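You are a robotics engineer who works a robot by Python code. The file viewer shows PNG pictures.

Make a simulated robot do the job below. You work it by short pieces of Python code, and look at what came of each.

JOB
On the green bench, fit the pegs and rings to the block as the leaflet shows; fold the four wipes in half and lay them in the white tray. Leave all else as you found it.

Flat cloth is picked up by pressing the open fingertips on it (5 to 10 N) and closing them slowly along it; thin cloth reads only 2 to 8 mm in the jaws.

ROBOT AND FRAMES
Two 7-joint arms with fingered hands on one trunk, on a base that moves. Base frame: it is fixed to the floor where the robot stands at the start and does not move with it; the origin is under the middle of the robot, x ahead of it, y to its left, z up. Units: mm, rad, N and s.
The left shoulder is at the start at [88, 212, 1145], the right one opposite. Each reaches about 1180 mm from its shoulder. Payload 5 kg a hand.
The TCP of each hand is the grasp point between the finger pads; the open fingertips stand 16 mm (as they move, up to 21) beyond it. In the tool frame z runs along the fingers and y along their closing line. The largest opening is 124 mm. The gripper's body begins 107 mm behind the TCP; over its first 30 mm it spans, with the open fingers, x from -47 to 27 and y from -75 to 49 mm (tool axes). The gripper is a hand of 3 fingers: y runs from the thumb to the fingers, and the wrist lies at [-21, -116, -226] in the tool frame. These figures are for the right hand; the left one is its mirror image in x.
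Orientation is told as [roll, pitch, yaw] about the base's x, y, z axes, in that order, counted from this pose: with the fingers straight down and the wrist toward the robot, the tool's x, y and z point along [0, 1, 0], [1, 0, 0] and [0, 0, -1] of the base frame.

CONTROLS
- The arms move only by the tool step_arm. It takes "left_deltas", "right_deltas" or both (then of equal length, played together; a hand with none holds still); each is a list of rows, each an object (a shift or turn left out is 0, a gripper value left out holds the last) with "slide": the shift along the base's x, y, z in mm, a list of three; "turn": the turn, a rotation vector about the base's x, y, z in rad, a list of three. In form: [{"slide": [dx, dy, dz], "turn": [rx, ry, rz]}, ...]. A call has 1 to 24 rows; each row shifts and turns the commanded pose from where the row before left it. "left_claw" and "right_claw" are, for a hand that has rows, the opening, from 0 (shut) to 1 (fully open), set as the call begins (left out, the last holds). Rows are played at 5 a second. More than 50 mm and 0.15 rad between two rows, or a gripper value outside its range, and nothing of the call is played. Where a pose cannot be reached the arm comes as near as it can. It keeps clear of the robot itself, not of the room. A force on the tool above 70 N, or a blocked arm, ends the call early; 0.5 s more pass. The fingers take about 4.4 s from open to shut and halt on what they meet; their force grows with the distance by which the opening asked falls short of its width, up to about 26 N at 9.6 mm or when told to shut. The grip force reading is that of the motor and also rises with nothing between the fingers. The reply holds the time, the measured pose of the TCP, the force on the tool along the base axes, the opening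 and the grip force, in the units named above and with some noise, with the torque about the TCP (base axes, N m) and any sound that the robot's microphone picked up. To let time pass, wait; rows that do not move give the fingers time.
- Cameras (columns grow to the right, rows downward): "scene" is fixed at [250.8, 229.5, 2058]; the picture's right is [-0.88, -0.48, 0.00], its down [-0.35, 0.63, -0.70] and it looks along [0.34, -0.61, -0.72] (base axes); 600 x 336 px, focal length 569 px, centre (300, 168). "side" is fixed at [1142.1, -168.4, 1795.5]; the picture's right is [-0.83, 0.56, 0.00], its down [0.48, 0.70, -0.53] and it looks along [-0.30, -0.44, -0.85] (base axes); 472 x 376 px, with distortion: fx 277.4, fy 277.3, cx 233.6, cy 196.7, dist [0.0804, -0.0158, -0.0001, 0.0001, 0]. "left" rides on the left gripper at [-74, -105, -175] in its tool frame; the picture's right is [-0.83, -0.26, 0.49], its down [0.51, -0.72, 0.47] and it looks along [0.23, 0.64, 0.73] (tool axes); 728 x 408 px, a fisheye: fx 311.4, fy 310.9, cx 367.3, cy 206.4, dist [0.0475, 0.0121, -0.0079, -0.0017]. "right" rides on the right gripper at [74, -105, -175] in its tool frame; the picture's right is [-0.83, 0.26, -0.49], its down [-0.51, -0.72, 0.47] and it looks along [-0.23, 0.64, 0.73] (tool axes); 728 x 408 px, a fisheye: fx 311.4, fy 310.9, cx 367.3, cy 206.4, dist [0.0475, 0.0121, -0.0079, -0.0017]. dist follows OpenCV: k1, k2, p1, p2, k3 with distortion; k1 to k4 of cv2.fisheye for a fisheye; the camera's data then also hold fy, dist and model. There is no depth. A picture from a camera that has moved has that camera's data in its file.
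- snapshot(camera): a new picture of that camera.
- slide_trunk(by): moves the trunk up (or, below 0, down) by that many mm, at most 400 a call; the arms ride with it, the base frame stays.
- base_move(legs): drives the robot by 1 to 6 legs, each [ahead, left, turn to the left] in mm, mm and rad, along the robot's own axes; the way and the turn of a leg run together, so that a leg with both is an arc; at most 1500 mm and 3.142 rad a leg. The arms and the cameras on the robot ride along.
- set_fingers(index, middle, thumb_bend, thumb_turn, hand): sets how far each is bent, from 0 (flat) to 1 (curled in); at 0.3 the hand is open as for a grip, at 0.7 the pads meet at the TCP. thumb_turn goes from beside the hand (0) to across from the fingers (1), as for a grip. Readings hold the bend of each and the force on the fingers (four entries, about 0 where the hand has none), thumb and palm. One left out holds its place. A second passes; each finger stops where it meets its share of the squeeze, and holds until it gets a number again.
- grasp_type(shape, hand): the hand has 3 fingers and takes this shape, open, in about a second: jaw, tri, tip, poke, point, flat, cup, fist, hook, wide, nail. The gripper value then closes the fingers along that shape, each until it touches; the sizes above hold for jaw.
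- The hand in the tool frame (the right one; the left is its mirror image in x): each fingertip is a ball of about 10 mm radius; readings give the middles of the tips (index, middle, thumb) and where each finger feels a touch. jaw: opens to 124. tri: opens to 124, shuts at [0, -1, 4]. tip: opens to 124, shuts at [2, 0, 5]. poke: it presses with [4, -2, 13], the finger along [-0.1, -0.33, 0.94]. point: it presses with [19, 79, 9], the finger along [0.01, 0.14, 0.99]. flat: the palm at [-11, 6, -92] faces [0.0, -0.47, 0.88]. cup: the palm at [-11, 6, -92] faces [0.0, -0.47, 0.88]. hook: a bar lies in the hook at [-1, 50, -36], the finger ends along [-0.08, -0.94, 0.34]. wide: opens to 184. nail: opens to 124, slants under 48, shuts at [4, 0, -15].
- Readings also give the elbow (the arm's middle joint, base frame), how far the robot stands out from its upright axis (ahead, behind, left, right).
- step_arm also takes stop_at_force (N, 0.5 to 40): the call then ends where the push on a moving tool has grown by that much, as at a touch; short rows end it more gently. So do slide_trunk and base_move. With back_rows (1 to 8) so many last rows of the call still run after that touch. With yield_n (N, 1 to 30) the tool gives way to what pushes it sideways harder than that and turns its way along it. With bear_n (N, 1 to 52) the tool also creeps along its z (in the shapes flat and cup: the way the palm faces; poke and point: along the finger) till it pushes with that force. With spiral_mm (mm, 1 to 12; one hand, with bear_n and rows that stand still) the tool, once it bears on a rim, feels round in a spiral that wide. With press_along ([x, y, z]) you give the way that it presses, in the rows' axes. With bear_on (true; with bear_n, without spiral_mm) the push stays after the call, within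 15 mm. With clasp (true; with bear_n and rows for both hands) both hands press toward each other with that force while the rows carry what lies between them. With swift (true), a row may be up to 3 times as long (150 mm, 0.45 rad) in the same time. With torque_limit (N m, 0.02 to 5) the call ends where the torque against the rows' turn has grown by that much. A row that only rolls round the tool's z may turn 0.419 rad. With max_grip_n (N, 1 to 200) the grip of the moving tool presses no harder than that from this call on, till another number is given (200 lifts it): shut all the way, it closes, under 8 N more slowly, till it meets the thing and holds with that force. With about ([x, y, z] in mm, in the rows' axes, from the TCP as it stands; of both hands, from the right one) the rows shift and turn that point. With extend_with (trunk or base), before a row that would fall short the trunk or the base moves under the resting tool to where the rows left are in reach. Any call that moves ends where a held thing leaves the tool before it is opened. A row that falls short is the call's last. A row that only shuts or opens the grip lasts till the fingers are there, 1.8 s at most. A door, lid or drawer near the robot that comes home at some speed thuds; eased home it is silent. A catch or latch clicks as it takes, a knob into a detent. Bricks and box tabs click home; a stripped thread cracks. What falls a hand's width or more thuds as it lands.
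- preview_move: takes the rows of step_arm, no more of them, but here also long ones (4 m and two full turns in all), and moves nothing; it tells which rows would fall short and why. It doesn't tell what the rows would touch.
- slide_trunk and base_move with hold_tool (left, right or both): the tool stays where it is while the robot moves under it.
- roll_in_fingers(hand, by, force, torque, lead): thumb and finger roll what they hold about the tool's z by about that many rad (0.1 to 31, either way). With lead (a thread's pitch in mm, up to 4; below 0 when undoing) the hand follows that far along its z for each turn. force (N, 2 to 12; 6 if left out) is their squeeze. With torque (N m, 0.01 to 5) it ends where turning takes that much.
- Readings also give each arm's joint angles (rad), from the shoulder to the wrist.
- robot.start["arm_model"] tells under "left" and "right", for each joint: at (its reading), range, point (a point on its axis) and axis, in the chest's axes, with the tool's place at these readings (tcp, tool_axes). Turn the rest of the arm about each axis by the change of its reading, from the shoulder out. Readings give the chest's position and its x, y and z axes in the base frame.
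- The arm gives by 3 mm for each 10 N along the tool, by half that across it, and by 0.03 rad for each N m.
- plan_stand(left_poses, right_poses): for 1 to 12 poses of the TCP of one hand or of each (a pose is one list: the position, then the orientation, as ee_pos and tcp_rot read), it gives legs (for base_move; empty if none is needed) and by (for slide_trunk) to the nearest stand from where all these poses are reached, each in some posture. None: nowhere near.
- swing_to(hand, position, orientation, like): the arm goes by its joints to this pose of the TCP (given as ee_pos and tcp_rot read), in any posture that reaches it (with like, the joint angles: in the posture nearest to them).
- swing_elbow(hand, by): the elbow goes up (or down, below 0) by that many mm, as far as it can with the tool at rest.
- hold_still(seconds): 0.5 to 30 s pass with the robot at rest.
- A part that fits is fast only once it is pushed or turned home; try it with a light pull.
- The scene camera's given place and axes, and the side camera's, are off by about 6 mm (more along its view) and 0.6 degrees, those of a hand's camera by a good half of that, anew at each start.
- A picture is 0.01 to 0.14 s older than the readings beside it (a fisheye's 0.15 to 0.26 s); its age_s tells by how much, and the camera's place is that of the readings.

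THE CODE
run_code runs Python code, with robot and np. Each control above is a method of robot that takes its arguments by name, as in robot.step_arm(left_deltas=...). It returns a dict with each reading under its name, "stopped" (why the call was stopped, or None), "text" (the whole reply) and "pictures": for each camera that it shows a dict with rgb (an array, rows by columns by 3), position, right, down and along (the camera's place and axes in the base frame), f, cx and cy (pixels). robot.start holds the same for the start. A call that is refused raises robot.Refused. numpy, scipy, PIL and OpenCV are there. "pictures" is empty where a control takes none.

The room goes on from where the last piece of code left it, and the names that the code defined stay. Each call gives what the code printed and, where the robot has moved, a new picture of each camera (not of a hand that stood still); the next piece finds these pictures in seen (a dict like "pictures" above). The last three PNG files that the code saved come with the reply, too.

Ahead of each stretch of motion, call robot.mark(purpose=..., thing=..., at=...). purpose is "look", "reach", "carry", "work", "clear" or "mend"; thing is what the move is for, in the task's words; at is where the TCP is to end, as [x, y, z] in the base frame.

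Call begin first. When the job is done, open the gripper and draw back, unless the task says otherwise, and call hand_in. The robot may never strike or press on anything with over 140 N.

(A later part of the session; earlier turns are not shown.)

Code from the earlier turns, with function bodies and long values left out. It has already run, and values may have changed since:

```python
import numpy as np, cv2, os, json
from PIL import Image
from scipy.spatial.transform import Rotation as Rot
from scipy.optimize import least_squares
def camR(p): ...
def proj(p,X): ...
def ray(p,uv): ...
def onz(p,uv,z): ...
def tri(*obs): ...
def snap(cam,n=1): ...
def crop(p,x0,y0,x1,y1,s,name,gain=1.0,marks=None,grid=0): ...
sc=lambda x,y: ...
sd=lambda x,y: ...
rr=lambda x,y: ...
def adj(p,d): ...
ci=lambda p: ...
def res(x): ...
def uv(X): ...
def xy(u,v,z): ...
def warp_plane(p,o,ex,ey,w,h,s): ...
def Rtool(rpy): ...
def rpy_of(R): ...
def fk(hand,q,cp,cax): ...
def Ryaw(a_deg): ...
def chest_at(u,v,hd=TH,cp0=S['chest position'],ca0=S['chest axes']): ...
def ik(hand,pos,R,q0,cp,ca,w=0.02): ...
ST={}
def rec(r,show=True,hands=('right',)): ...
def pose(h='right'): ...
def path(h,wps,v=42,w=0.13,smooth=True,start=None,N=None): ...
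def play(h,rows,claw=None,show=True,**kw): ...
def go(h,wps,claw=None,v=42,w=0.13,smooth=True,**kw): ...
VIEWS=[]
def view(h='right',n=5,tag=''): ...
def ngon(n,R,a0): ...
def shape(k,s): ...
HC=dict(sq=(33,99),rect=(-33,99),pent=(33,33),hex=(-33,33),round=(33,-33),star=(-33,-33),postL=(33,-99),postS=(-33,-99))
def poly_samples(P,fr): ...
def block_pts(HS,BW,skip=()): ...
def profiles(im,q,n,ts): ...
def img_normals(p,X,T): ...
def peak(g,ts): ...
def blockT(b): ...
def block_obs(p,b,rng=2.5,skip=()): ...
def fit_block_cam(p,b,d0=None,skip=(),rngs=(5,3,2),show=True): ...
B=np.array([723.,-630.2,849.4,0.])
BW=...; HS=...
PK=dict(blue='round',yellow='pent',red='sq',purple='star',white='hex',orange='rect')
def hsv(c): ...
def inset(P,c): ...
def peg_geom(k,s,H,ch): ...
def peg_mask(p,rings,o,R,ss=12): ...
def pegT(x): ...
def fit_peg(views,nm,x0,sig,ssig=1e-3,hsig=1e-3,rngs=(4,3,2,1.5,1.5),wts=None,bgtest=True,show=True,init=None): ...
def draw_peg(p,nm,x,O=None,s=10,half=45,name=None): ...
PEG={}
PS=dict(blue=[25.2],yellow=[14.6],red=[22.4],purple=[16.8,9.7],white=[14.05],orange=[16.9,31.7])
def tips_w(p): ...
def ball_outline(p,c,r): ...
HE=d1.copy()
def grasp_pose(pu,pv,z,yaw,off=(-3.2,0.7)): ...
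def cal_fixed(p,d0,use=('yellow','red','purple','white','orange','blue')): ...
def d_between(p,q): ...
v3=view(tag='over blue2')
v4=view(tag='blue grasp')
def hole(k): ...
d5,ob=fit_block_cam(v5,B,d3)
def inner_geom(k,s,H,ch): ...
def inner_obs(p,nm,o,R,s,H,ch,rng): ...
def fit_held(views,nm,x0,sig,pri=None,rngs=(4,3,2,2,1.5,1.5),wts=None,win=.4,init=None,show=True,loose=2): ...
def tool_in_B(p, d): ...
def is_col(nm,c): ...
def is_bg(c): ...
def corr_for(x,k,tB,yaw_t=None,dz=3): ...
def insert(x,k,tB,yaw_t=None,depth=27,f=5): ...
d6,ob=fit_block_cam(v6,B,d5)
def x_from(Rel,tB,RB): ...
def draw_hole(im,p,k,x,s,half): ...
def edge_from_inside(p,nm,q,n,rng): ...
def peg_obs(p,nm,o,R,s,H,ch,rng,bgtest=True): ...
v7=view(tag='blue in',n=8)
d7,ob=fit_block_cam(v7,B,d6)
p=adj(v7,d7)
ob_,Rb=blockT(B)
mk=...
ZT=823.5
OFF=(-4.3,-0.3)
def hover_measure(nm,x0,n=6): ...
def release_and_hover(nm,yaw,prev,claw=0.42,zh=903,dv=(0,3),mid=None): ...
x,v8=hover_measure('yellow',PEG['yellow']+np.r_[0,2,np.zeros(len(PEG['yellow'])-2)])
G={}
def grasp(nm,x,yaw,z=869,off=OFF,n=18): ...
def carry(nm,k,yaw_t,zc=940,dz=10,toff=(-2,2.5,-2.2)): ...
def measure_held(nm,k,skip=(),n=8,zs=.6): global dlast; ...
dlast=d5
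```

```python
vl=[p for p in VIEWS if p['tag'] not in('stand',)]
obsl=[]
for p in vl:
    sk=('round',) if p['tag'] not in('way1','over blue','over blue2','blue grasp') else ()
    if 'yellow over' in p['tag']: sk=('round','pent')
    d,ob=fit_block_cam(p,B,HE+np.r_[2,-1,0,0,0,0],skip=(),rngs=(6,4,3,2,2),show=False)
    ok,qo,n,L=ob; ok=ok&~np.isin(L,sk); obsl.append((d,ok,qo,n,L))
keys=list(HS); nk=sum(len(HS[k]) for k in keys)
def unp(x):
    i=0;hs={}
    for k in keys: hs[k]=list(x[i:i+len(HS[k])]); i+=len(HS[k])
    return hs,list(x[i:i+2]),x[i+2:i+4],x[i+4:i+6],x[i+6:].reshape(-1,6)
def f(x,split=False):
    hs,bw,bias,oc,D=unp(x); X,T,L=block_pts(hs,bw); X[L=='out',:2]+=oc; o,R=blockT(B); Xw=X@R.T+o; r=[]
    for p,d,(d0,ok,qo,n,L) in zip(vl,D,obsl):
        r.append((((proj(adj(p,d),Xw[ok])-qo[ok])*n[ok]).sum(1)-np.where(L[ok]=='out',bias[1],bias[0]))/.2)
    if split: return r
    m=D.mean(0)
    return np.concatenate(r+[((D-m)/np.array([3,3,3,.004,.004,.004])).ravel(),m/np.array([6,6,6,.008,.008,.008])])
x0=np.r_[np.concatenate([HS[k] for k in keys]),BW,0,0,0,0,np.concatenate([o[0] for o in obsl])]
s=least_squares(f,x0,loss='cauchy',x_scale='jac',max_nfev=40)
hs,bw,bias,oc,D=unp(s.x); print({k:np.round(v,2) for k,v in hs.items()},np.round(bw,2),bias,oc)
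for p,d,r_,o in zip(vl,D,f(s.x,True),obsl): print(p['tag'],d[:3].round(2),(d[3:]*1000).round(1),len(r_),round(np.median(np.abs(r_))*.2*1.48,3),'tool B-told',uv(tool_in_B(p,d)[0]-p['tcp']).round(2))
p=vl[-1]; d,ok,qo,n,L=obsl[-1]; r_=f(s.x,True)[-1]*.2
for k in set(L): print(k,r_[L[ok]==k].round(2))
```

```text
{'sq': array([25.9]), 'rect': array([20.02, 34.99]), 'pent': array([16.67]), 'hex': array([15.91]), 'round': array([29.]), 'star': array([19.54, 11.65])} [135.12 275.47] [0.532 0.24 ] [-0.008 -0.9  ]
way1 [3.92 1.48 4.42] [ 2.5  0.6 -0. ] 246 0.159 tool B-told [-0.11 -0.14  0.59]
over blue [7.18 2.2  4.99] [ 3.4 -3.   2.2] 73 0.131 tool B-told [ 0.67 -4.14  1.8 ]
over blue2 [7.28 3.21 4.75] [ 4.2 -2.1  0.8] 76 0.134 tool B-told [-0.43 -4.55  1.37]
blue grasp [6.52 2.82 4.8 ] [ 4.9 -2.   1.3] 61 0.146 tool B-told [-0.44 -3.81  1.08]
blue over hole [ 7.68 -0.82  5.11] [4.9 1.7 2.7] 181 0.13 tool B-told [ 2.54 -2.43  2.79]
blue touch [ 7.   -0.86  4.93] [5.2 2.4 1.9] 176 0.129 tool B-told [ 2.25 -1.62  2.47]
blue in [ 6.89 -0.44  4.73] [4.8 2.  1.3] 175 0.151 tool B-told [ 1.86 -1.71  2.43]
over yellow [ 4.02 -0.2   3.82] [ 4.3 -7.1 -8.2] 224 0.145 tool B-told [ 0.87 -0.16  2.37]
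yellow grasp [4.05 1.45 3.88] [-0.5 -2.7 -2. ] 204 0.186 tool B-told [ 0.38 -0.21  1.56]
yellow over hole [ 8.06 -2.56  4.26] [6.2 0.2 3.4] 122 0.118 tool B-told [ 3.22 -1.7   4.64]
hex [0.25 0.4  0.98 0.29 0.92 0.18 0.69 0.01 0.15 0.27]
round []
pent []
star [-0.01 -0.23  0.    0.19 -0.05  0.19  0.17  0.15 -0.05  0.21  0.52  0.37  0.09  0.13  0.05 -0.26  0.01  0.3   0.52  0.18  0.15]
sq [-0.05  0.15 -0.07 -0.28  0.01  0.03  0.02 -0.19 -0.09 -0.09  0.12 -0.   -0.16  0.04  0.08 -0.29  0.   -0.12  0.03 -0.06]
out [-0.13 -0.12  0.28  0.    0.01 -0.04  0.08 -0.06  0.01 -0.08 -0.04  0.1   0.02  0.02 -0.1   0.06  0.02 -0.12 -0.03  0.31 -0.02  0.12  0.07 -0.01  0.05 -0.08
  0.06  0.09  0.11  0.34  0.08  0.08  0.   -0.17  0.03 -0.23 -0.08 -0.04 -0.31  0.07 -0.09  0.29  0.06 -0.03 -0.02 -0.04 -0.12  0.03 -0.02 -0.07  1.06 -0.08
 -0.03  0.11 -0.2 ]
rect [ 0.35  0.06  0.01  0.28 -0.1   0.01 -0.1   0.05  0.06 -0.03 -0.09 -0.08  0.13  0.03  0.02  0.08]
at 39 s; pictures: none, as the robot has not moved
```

```python
HS,BW,BIAS,OC=hs,bw,bias,oc; DM=D.mean(0)
_bp=block_pts
def block_pts(HS,BW,skip=()):
    X,T,L=_bp(HS,BW,skip); X[L=='out',:2]+=OC; return X,T,L
def fit_block_cam(p,b,d0=None,skip=(),rngs=(5,3,2,2),show=True):
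    d=np.zeros(6) if d0 is None else np.array(d0); o,R=blockT(b); X,T,L=block_pts(HS,BW,skip); Xw=X@R.T+o
    for rng in rngs:
        ok,qo,n,L=block_obs(adj(p,d),b,rng,skip); bs=np.where(L=='out',BIAS[1],BIAS[0])[ok]
        f=lambda d:np.r_[(((proj(adj(p,d),Xw[ok])-qo[ok])*n[ok]).sum(1)-bs)/.25,(d-DM)[:3]/4,(d-DM)[3:]/.004]
        def g(d):
            r=f(d); c=1. if rng<=2 else 5; return np.r_[np.sign(r[:-6])*c*np.sqrt(np.log1p((r[:-6]/c)**2)),r[-6:]]
        s=least_squares(g,d,x_scale=[1,1,1,.003,.003,.003]); d=s.x
    if show: print('blockfit n',ok.sum(),'rms px',round(np.median(np.abs(f(d)[:-6]))*.25*1.48,3),'d',d[:3].round(2),(d[3:]*1000).round(1))
    return d,(ok,qo,n,L)
dlast=D[-1]
xh,tB,RB=measure_held('yellow','pent',skip=('round','pent'))
def insert(x,k,tB,yaw_t=0,depth=26,f=5,frac=1.0,extra=(0,0)):
    x=np.array(x); xc=x.copy(); xc[4:6]*=frac
    dp,M=corr_for(xc,k,tB,yaw_t); dp=dp+xy(*extra,0); p,R=pose()
    rows=path('right',[(p+dp,M@R,5)],w=.04,smooth=False)+[dict(slide=[0,0,-depth/6])]*6
    print('shift',uv(dp).round(2),'turn',np.degrees(Rot.from_matrix(M).as_rotvec()).round(2),len(rows))
    r=play('right',rows,stop_at_force=f); dep=float((p+dp)[2]-3-r['right_ee_pos'][2])
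    print('foot below rim',round(dep,1),r['right_finger forces'],r['right_ft_torque'])
    return dep
robot.mark(purpose='work',thing='yellow peg',at=list(hole('pent')+[0,0,26]))
dep=insert(xh,'pent',tB,0,frac=.7,extra=(-.3,.1))
```

```text
blockfit n 122 rms px 0.166 d [ 8.53 -2.84  4.  ] [6.7 1.8 2.8]
tool in B - told [ 3.197 -1.621  4.982]
expected [ 756.628 -596.794  861.896    0.014   -0.596    0.265]
yellow [ 756.18 -597.01  862.09    0.18   -1.98    0.49] sd [0.31 0.2  0.57 0.93 0.3  0.39] n [29] [5] rms 0.28
in hand [-3.042 -0.874 45.635] off hole [ 0.182  0.19  12.694]
shift [-0.74 -1.19 -9.57] turn [ 1.3  -0.6  -0.18] 8
t 41.0 stopped stopped in row 8 (right hand): the force on the tool changed by as much as was asked; the commanded pose now lies on the row's line, as far along as the tool got
  right uvz [ 753.1 -590.6  875.7] rpy [-1.5 -0.8  1.6] F [0.3, 0.2, 0.4] w 15.3 g 16.1 elb [ 396. -925. 1298.]
STOPPED stopped in row 8 (right hand): the force on the tool changed by as much as was asked; the commanded pose now lies on the row's line, as far along as the tool got
foot below rim 14.2 [8.6, 5.6, 0.0, 0.1, 14.1, 0.0] [-0.04, 0.02, -0.01]
at 41 s; pictures: scene, right, side, a.png
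```

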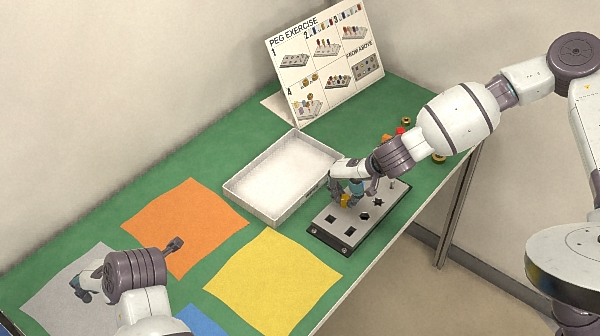

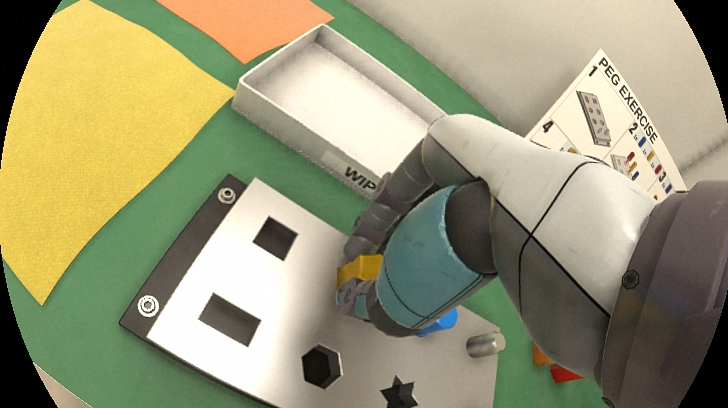

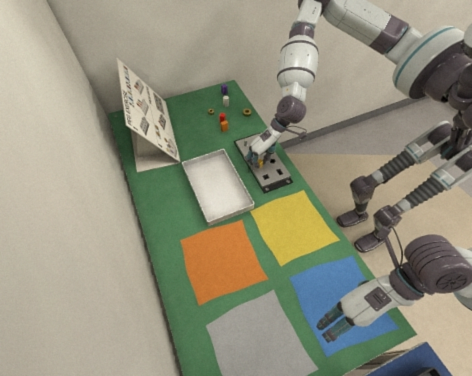

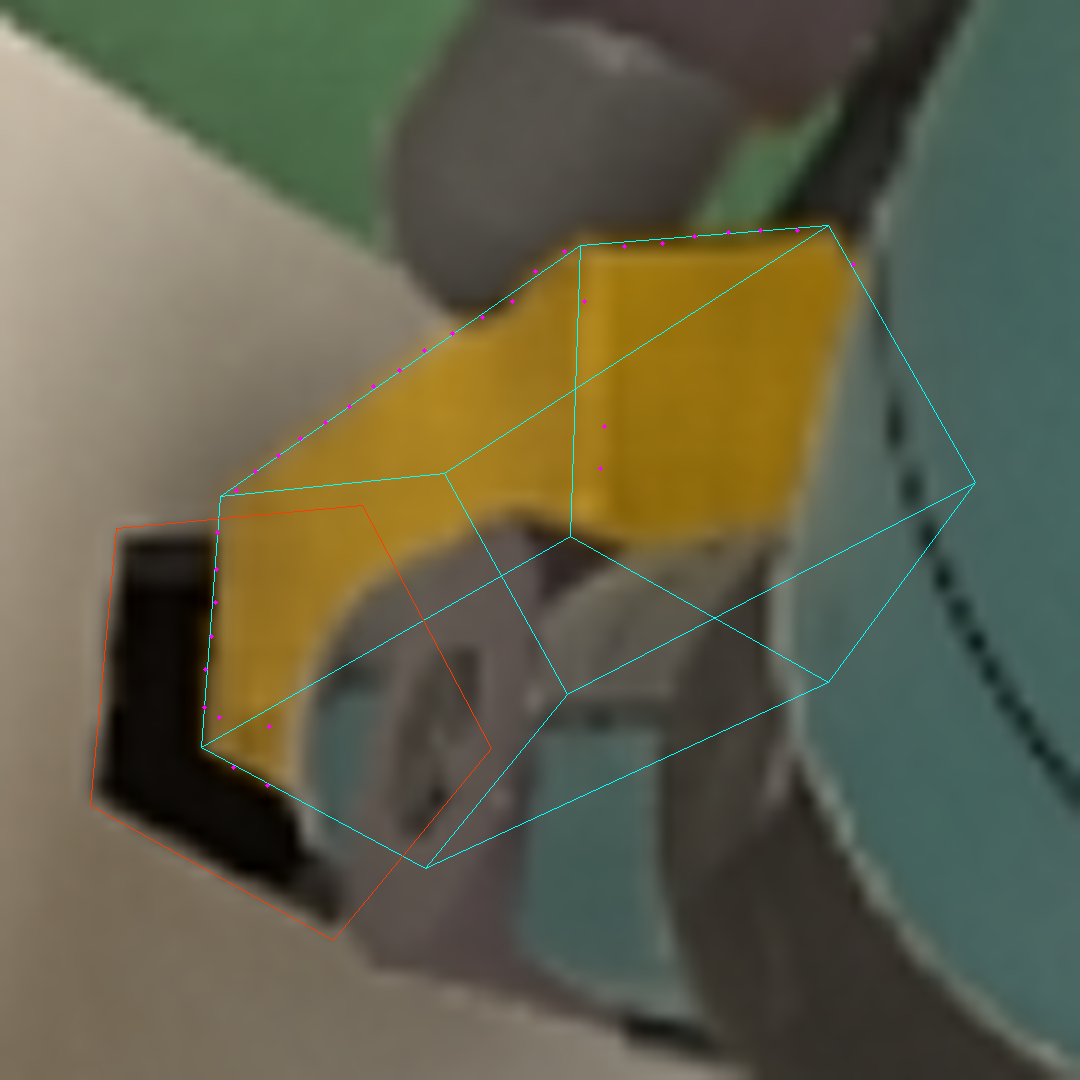

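```python
for p in (v3,v4,v7):
    xr,O=fit_held([adj(p,HE)],'red',np.r_[PEG['red'][:2],ZT,47,0,0],[10,10,1e-3,8,1e-3,1e-3],rngs=(8,6,4,3,2,1.5,1.5),loose=0)
OFF=(-3,-1)
r=release_and_hover('red',-43,'yellow peg',dv=(0,3))
x,v9=hover_measure('red',np.r_[PEG['red'][:2]+[0,3],ZT,47,0,0])
```

```text
red [ 789.83 -927.14  823.5    49.71   -0.     -0.  ] sd [0.12 0.19 0.   0.66 0.   0.  ] n [12] [17] rms 0.29
red [ 789.85 -927.96  823.5    50.59   -0.      0.  ] sd [0.08 0.12 0.   0.56 0.   0.  ] n [24] [18] rms 0.36
red [ 786.3  -927.49  823.5    51.19   -0.     -0.  ] sd [0.28 0.53 0.   3.06 0.   0.  ] n [8] [1] rms 0.18
t 46.5 stopped None
  right uvz [ 790.6 -927.   902.3] rpy [  0.1   0.4 -43.1] F [0.1, 0.3, -0.2] w 57.3 g 0.2 elb [  296. -1004.  1269.]
red [ 791.18 -928.61  823.5    48.87   -0.      0.  ] sd [0.14 0.31 0.   1.02 0.   0.  ] n [4] [16] rms 0.4
red [ 790.95 -926.96  826.23   49.53   -0.      0.  ] sd [0.32 1.55 2.91 1.09 0.   0.  ] n [1] [16] rms 0.14
at 47 s; pictures: scene, right, side, a.png
```

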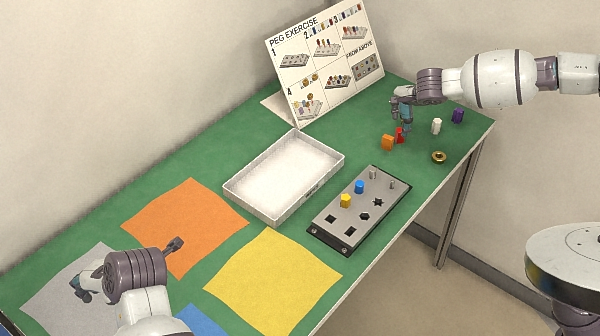

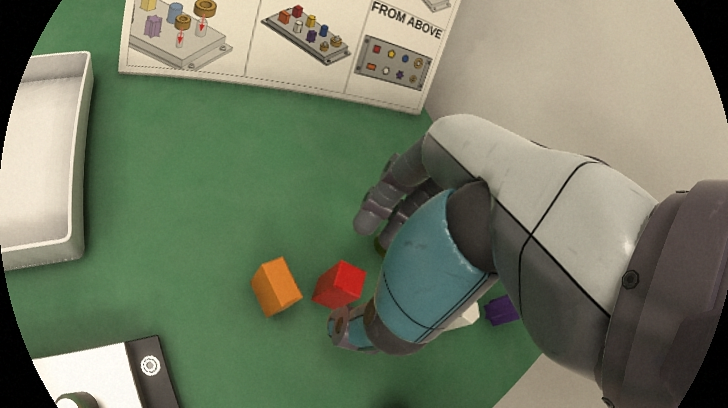

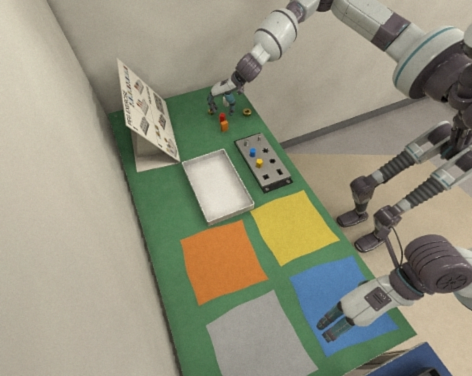

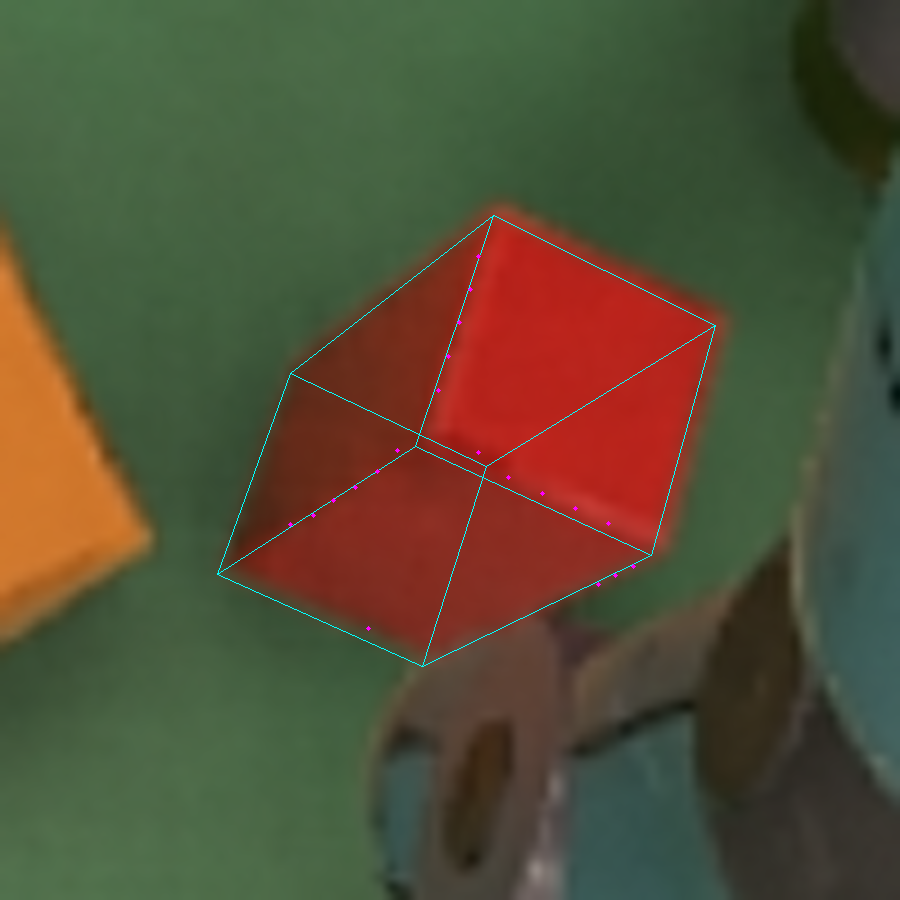

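```python
def peg_obs(p,nm,o,R,s,H,ch,rng,bgtest=True):
    X,T,rings=peg_geom(PK[nm],s,H,ch); ins=peg_mask(p,rings,o,R)
    q,n=img_normals(p,X@R.T+o,T@R.T); a,b=ins(q+.17*n),ins(q-.17*n); ok=a!=b; n=np.where(a[:,None],-n,n)
    k,qo=edge_from_inside(p,nm,q,n,rng); ok&=k
    if bgtest:
        e=profiles(p['rgb'],qo,n,np.array([1.7,3.])); ok&=is_bg(e[:,0])|is_bg(e[:,1])
    return ok,qo,n
p=adj(v9,HE)
x,O=fit_held([p],'red',np.r_[790.5,-928,ZT,49,0,0],[10,10,1e-3,8,1e-3,1e-3],rngs=(4,3,2,1.5,1.5),loose=0)
x_,_=fit_peg([p],'red',x[:6],[10,10,1.5,8,1e-3,1e-3],ssig=1,hsig=1,rngs=(2,2,1.5))
draw_peg(p,'red',x,O[0],name='a.png',half=50,s=9)
crop(v9,110,0,470,120,4,'b.png')
```

```text
red [ 791.65 -929.93  823.5    50.15   -0.     -0.  ] sd [0.06 0.08 0.   0.48 0.   0.  ] n [43] [16] rms 0.31
red [ 791.63 -930.5   823.21   49.86   -0.      0.     22.93   49.03] sd [0.17 0.72 1.43 0.49 0.   0.   0.16 0.37] n [43] rms 0.15
at 47 s; pictures: a.png, b.png
```

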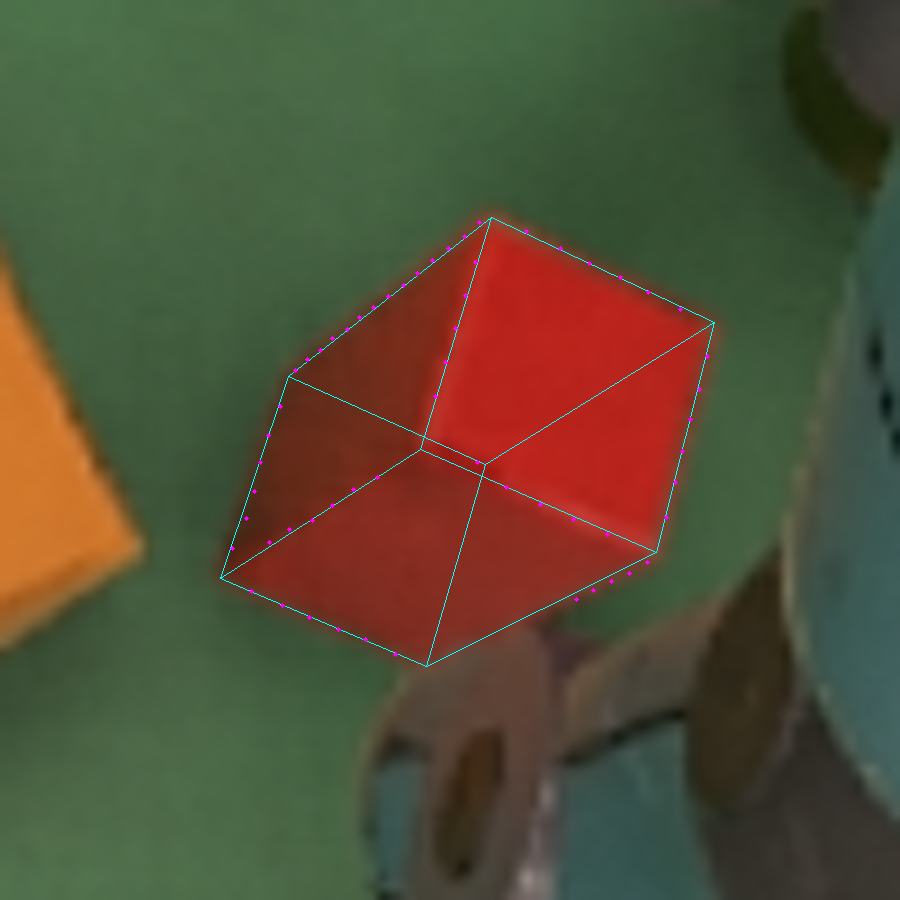

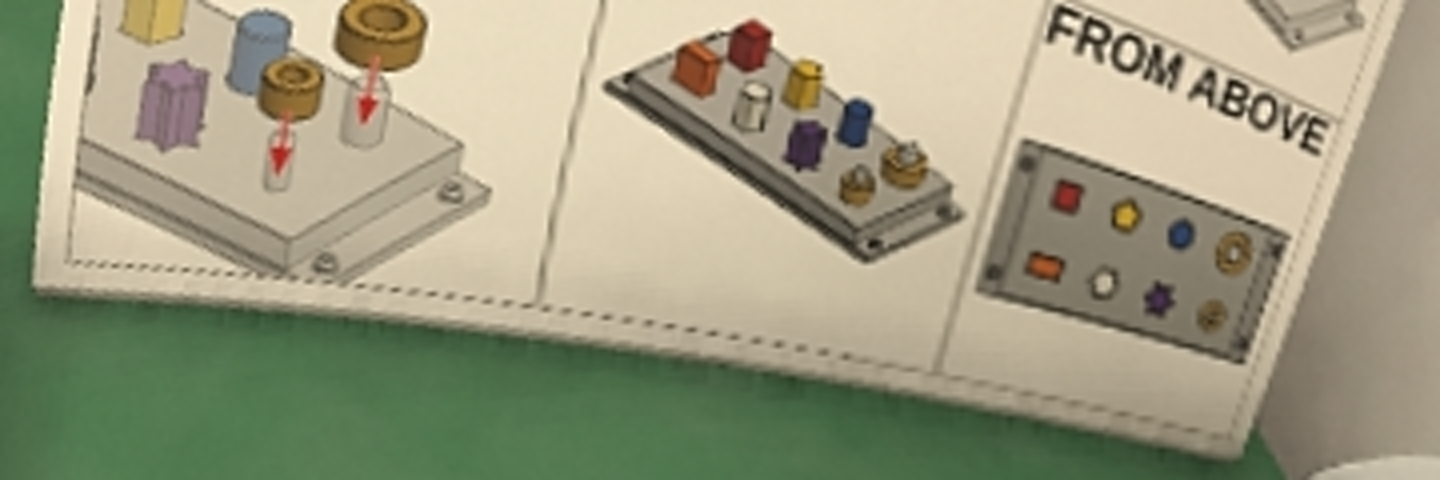

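```python
PS['red']=[23.]; x=np.r_[791.6,-930.1,ZT,-40,0,0]
ZG={}
def measure_held(nm,k,skip=(),n=8,zs=.5):
    global dlast
    v=view(tag=nm+' over hole',n=n); d,ob=fit_block_cam(v,B,dlast,skip=skip); dlast=d; tB,RB=tool_in_B(v,d); p=adj(v,d)
    print('tool in B - told',uv(tB-v['tcp']))
    xp=x_from(G[nm],tB,RB); print('expected',xp)
    zf=849.4+v['tcp'][2]-ZG[nm]-24.1; o,_=pegT(xp); c=np.array(p['position']); xp[:3]=uv(c+(o-c)*(zf-c[2])/(o[2]-c[2]))
    x,O=fit_held([p],nm,xp,[3,3,zs,5,4,4]); o,R=pegT(x); print('in hand',(o-tB)@RB,'off hole',uv(o-hole(k)))
    im=draw_peg(p,nm,x,O[0],s=12,half=45); Image.fromarray(draw_hole(im,p,k,x,12,45)).save('a.png')
    return x,tB,RB
if grasp('red',x,-40,off=(-3,-1)) is not None and ST['right_width']>8:
    ZG['red']=ST['right_ee_pos'][2]
    r=carry('red','sq',0,toff=(-3.5,1.5,-2.2))
    print(r['right_joint angles'])
    xh,tB,RB=measure_held('red','sq',skip=('round','pent','sq'))
```

```text
t 48.2 stopped None
  right uvz [ 794.2 -929.2  869.3] rpy [ -0.2   0.  -40.1] F [0.0, 0.0, 0.3] w 57.3 g 0.0 elb [  303. -1004.  1259.]
t 50.9 stopped None
  right uvz [ 794.1 -929.1  870. ] rpy [ -0.2   0.  -40.1] F [0.0, -0.3, 0.9] w 15.0 g 12.5 elb [  302. -1004.  1259.]
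[[8.1, 16.2, 5.5], [-15.0, 14.6, 5.0], [1.4, -22.0, 3.6]] [[5.8, 10.0, 5.4], [-14.1, 7.2, 4.5], [0.1, -13.9, 4.5]] [7.1, 6.6, 0.1, 0.0, 13.1, 0.1]
red [ 790.05 -929.3   823.52  -48.     -0.58    0.02] sd [0.15 0.3  0.49 0.62 0.38 0.28] n [24] [7] rms 0.34
in hand [-2.636 -2.908 46.483]
t 54.4 stopped None
  right uvz [ 755.8 -526.3  902.8] rpy [0.2 0.2 8. ] F [0.3, 0.0, -0.2] w 14.7 g 12.2 elb [ 416. -894. 1317.]
[[8.9, 15.8, 4.9], [-16.3, 14.9, 5.3], [1.4, -22.0, 3.6]] [5.5, 6.8, 0.0, 0.0, 13.3, 0.0]
[-0.442, 2.4, 0.834, 2.0, 1.112, -0.815, 1.332]
blockfit n 67 rms px 0.227 d [ 8.23 -3.03  4.66] [10.  -2.6 -5.2]
tool in B - told [ 3.566 -2.117  4.379]
expected [ 756.497 -531.311  860.711   -0.383   -0.163    0.014]
red [ 757.6  -531.21  858.11   -0.88    1.94    0.49] sd [0.26 0.13 0.49 0.52 0.25 0.4 ] n [27] [11] rms 0.29
in hand [-2.687 -1.785 49.075] off hole [ 1.598 -0.011  8.712]
at 54 s; pictures: scene, right, side, b.png, a.png
```

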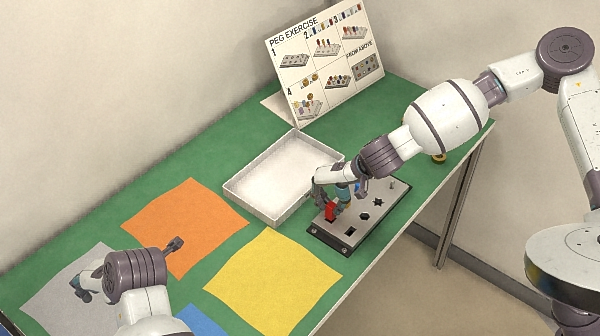

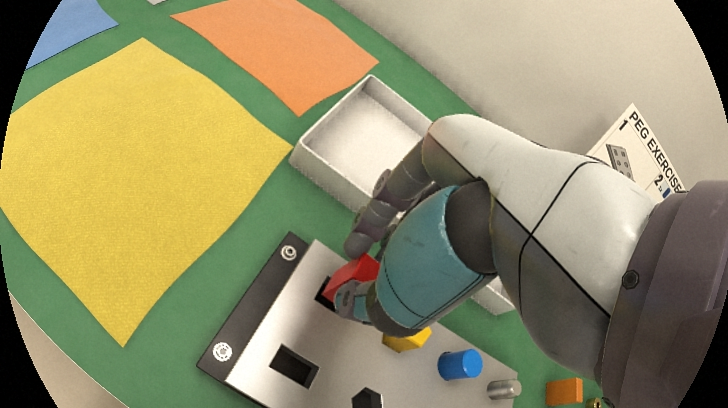

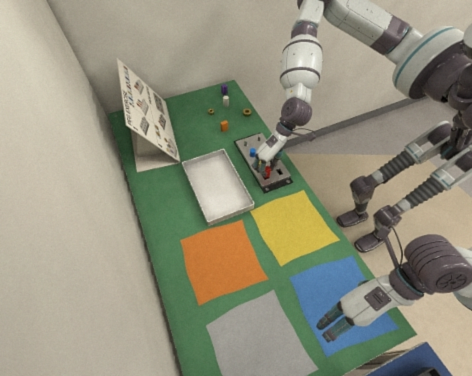

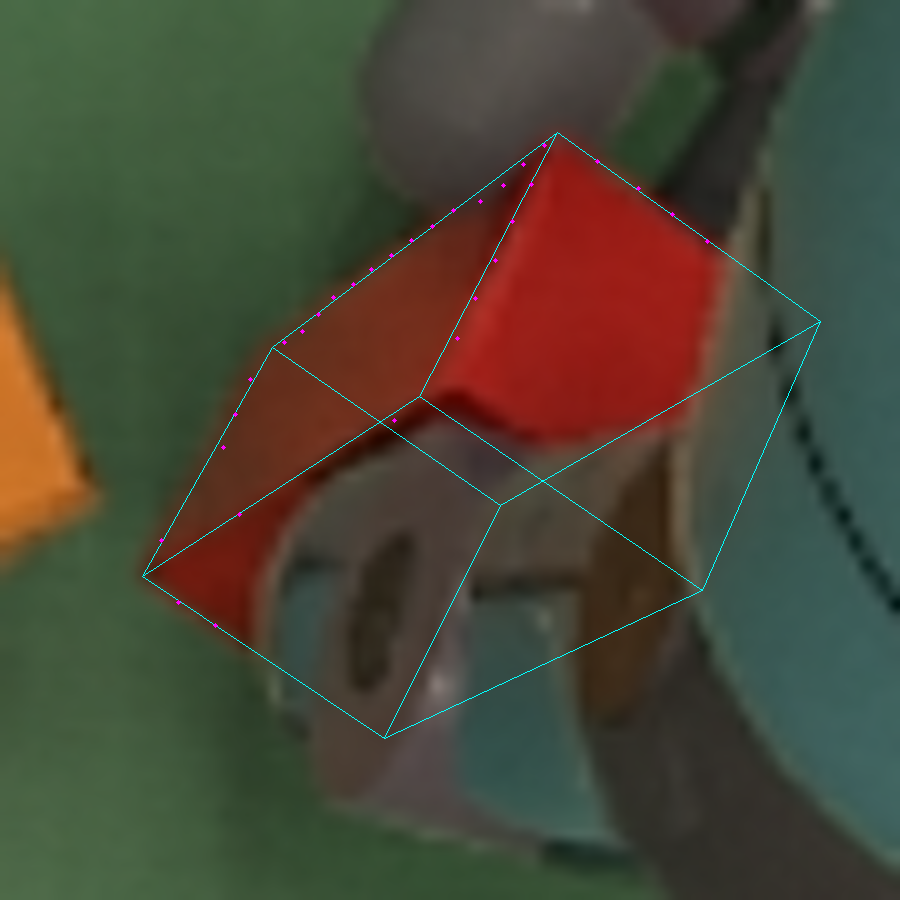

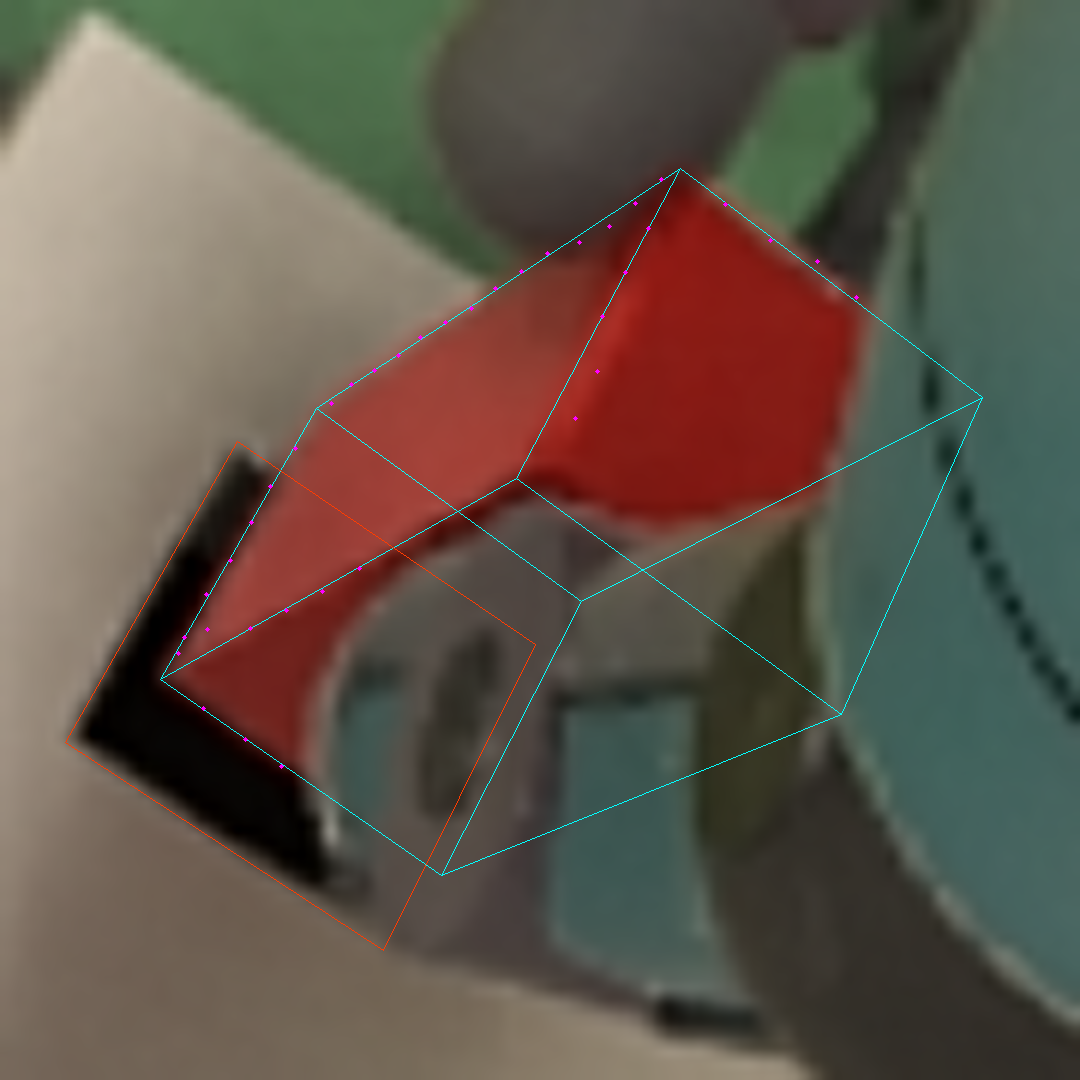

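```python
robot.mark(purpose='work',thing='red peg',at=list(hole('sq')+[0,0,26]))
dep=insert(xh,'sq',tB,0,frac=.7,extra=(.3,0))
print('above pick height',ST['right_ee_pos'][2]-ZG['red'])
```

```text
shift [-1.65  1.2  -5.78] turn [-1.4  -0.09  0.88] 8
t 56.7 stopped stopped in row 8 (right hand): the force on the tool changed by as much as was asked; the commanded pose now lies on the row's line, as far along as the tool got
  right uvz [ 754.6 -525.1  875.7] rpy [-1.2 -0.1  8.9] F [0.1, -0.2, 0.9] w 14.7 g 15.8 elb [ 427. -889. 1305.]
STOPPED stopped in row 8 (right hand): the force on the tool changed by as much as was asked; the commanded pose now lies on the row's line, as far along as the tool got
foot below rim 18.3 [7.4, 9.1, 0.0, 0.0, 16.7, 0.1] [0.01, 0.0, 0.0]
above pick height 5.7000000000000455
at 57 s; pictures: scene, right, side
```

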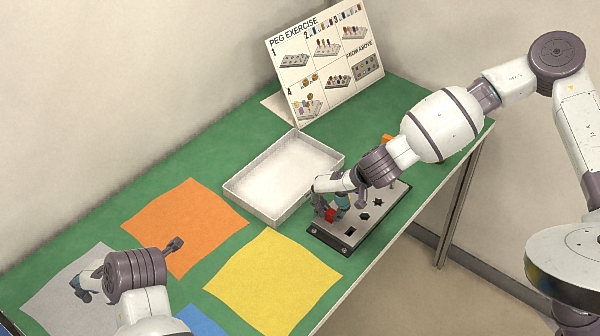

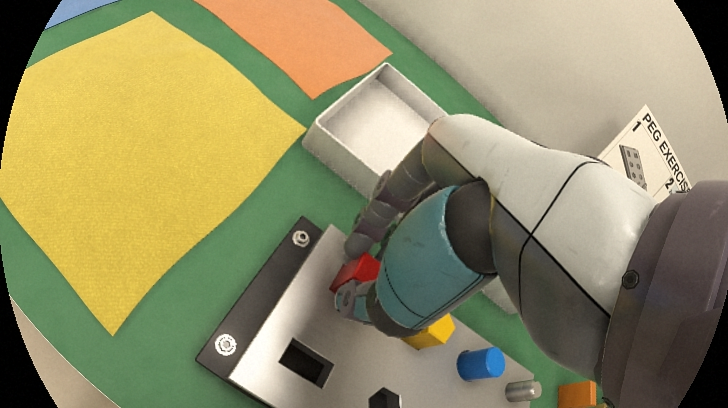

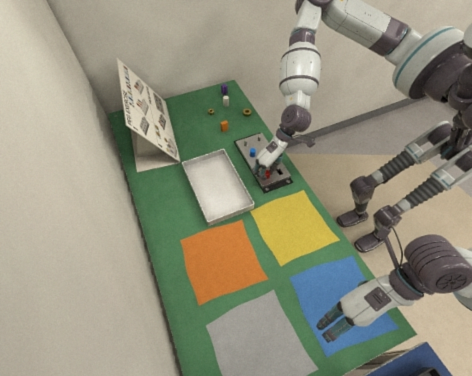

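```python
OFF=(-2.7,-1)
r=release_and_hover('purple',3.4,'red peg',dv=(0,1))
print(r['stands out'],r['right_joint angles'])
x,v10=hover_measure('purple',np.r_[PEG['purple'][:2],ZT,3.4,0,0])
x_,_=fit_peg([adj(v10,HE)],'purple',x[:6],[10,10,1,8,1e-3,1e-3],ssig=1,hsig=.5,rngs=(2,2,1.5))
```

```text
t 63.4 stopped None
  right uvz [  695.9 -1124.    903. ] rpy [0.3 0.3 3.6] F [0.0, 0.3, 0.0] w 56.4 g 0.1 elb [  151. -1065.  1173.]
[940.0, 290.0, 700.0, 850.0] [-0.101, 1.662, 0.562, 1.4, 1.815, -0.836, -0.25]
purple [  698.11 -1131.12   823.5      2.55    -0.      -0.  ] sd [0.08 0.06 0.   0.29 0.   0.  ] n [47] [5] rms 0.37
purple [  699.39 -1131.78   821.25     2.53    -0.       0.  ] sd [0.41 0.22 0.75 0.28 0.   0.  ] n [48] [6] rms 0.33
purple [  698.26 -1130.91   823.56     2.29    -0.      -0.      16.35     9.82    50.12] sd [0.46 0.3  0.96 0.24 0.   0.   0.1  0.24 0.39] n [48] rms 0.27
at 63 s; pictures: scene, right, side, a.png
```

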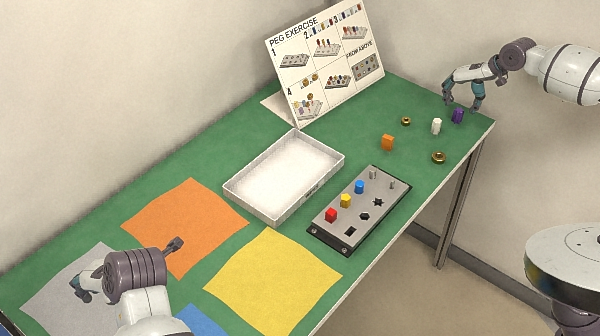

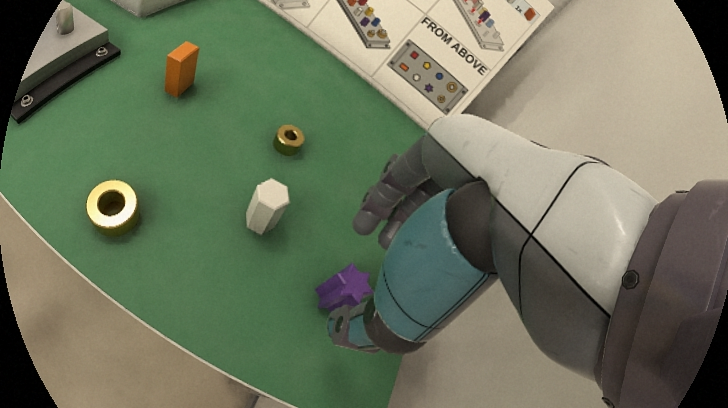

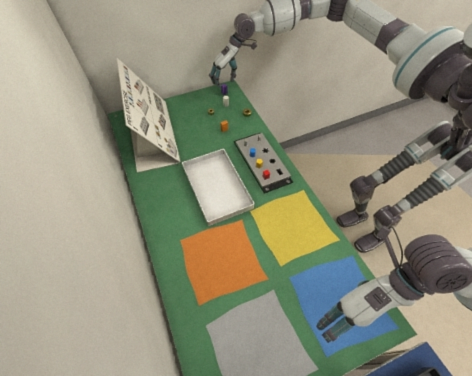

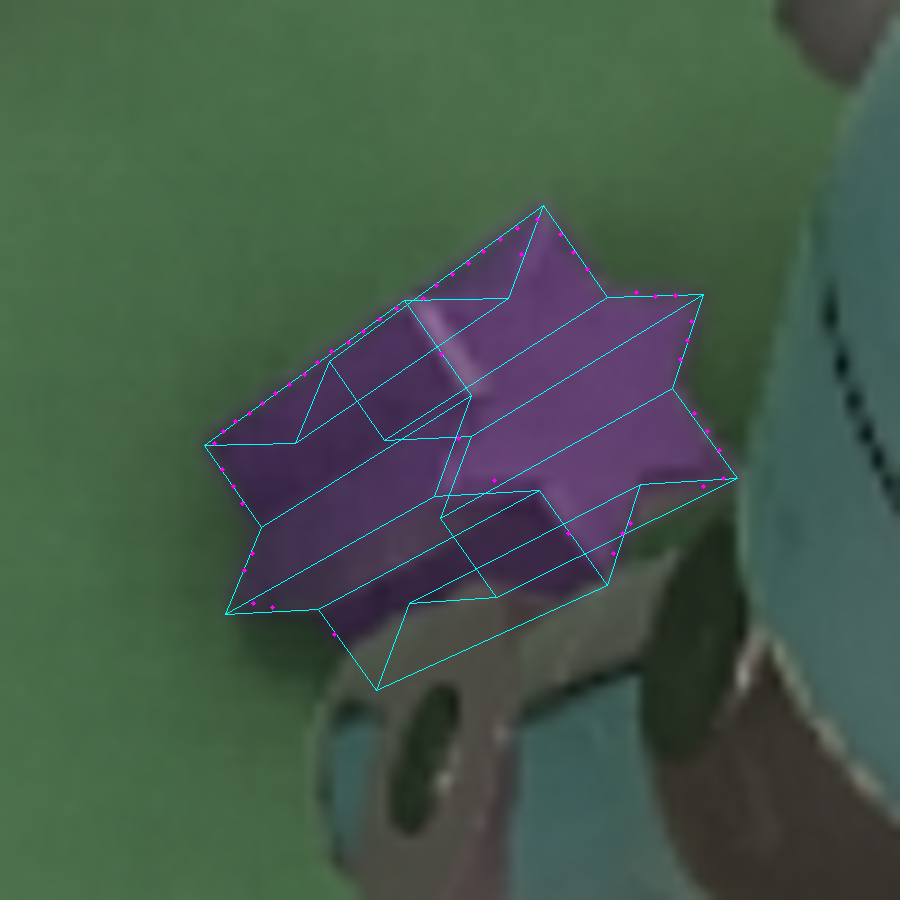

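```python
PS['purple']=[16.5,9.7]
if grasp('purple',x,2.4,off=(-2.7,-1)) is not None and ST['right_width']>8:
    ZG['purple']=ST['right_ee_pos'][2]
    r=carry('purple','star',0,toff=(-3,1.5,-2.2))
    dlast=d5
    xh,tB,RB=measure_held('purple','star',skip=('round','pent','sq','star'))
```

```text
t 65.3 stopped None
  right uvz [  699.  -1128.7   869.4] rpy [-0.1  0.   2. ] F [0.1, 0.2, 0.2] w 56.4 g 0.1 elb [  158. -1064.  1175.]
t 67.4 stopped None
  right uvz [  698.9 -1128.8   868.9] rpy [-0.1  0.   2. ] F [-0.1, 0.2, -0.2] w 20.1 g 12.4 elb [  158. -1064.  1175.]
[[9.0, 18.1, 5.3], [-15.5, 17.9, 4.4], [0.3, -22.6, 3.1]] [[5.1, 11.4, 4.9], [-12.2, 11.4, 4.6], [0.8, -15.5, 3.2]] [8.4, 2.5, 0.0, 0.0, 12.0, 0.1]
purple [  696.81 -1131.33   823.65    -4.07    -1.01     0.78] sd [0.3  0.18 0.49 0.5  0.27 0.35] n [29] [2] rms 0.31
in hand [-2.435 -2.195 45.248]
t 71.2 stopped None
  right uvz [ 688.1 -659.3  902.5] rpy [ 0.6 -1.   6. ] F [-0.2, 0.0, -0.6] w 16.8 g 13.1 elb [  292. -1004.  1278.]
[[8.6, 12.1, 4.8], [-16.2, 18.4, 4.8], [0.6, -20.6, 2.9]] [4.6, 5.2, 0.0, 0.0, 9.9, 0.1]
blockfit n 114 rms px 0.203 d [ 6.76 -0.8   2.73] [1.5 2.9 0.3]
tool in B - told [ 1.228 -0.404  4.163]
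expected [ 688.121 -661.758  861.36     0.051   -0.232   -0.138]
purple [ 690.59 -664.77  859.24  -11.42    0.05    2.66] sd [0.3  0.17 0.49 0.57 0.29 0.37] n [30] [1] rms 0.37
in hand [-5.716 -0.094 47.362] off hole [ 0.592 -1.568  9.841]
at 71 s; pictures: scene, right, side, b.png, a.png
```

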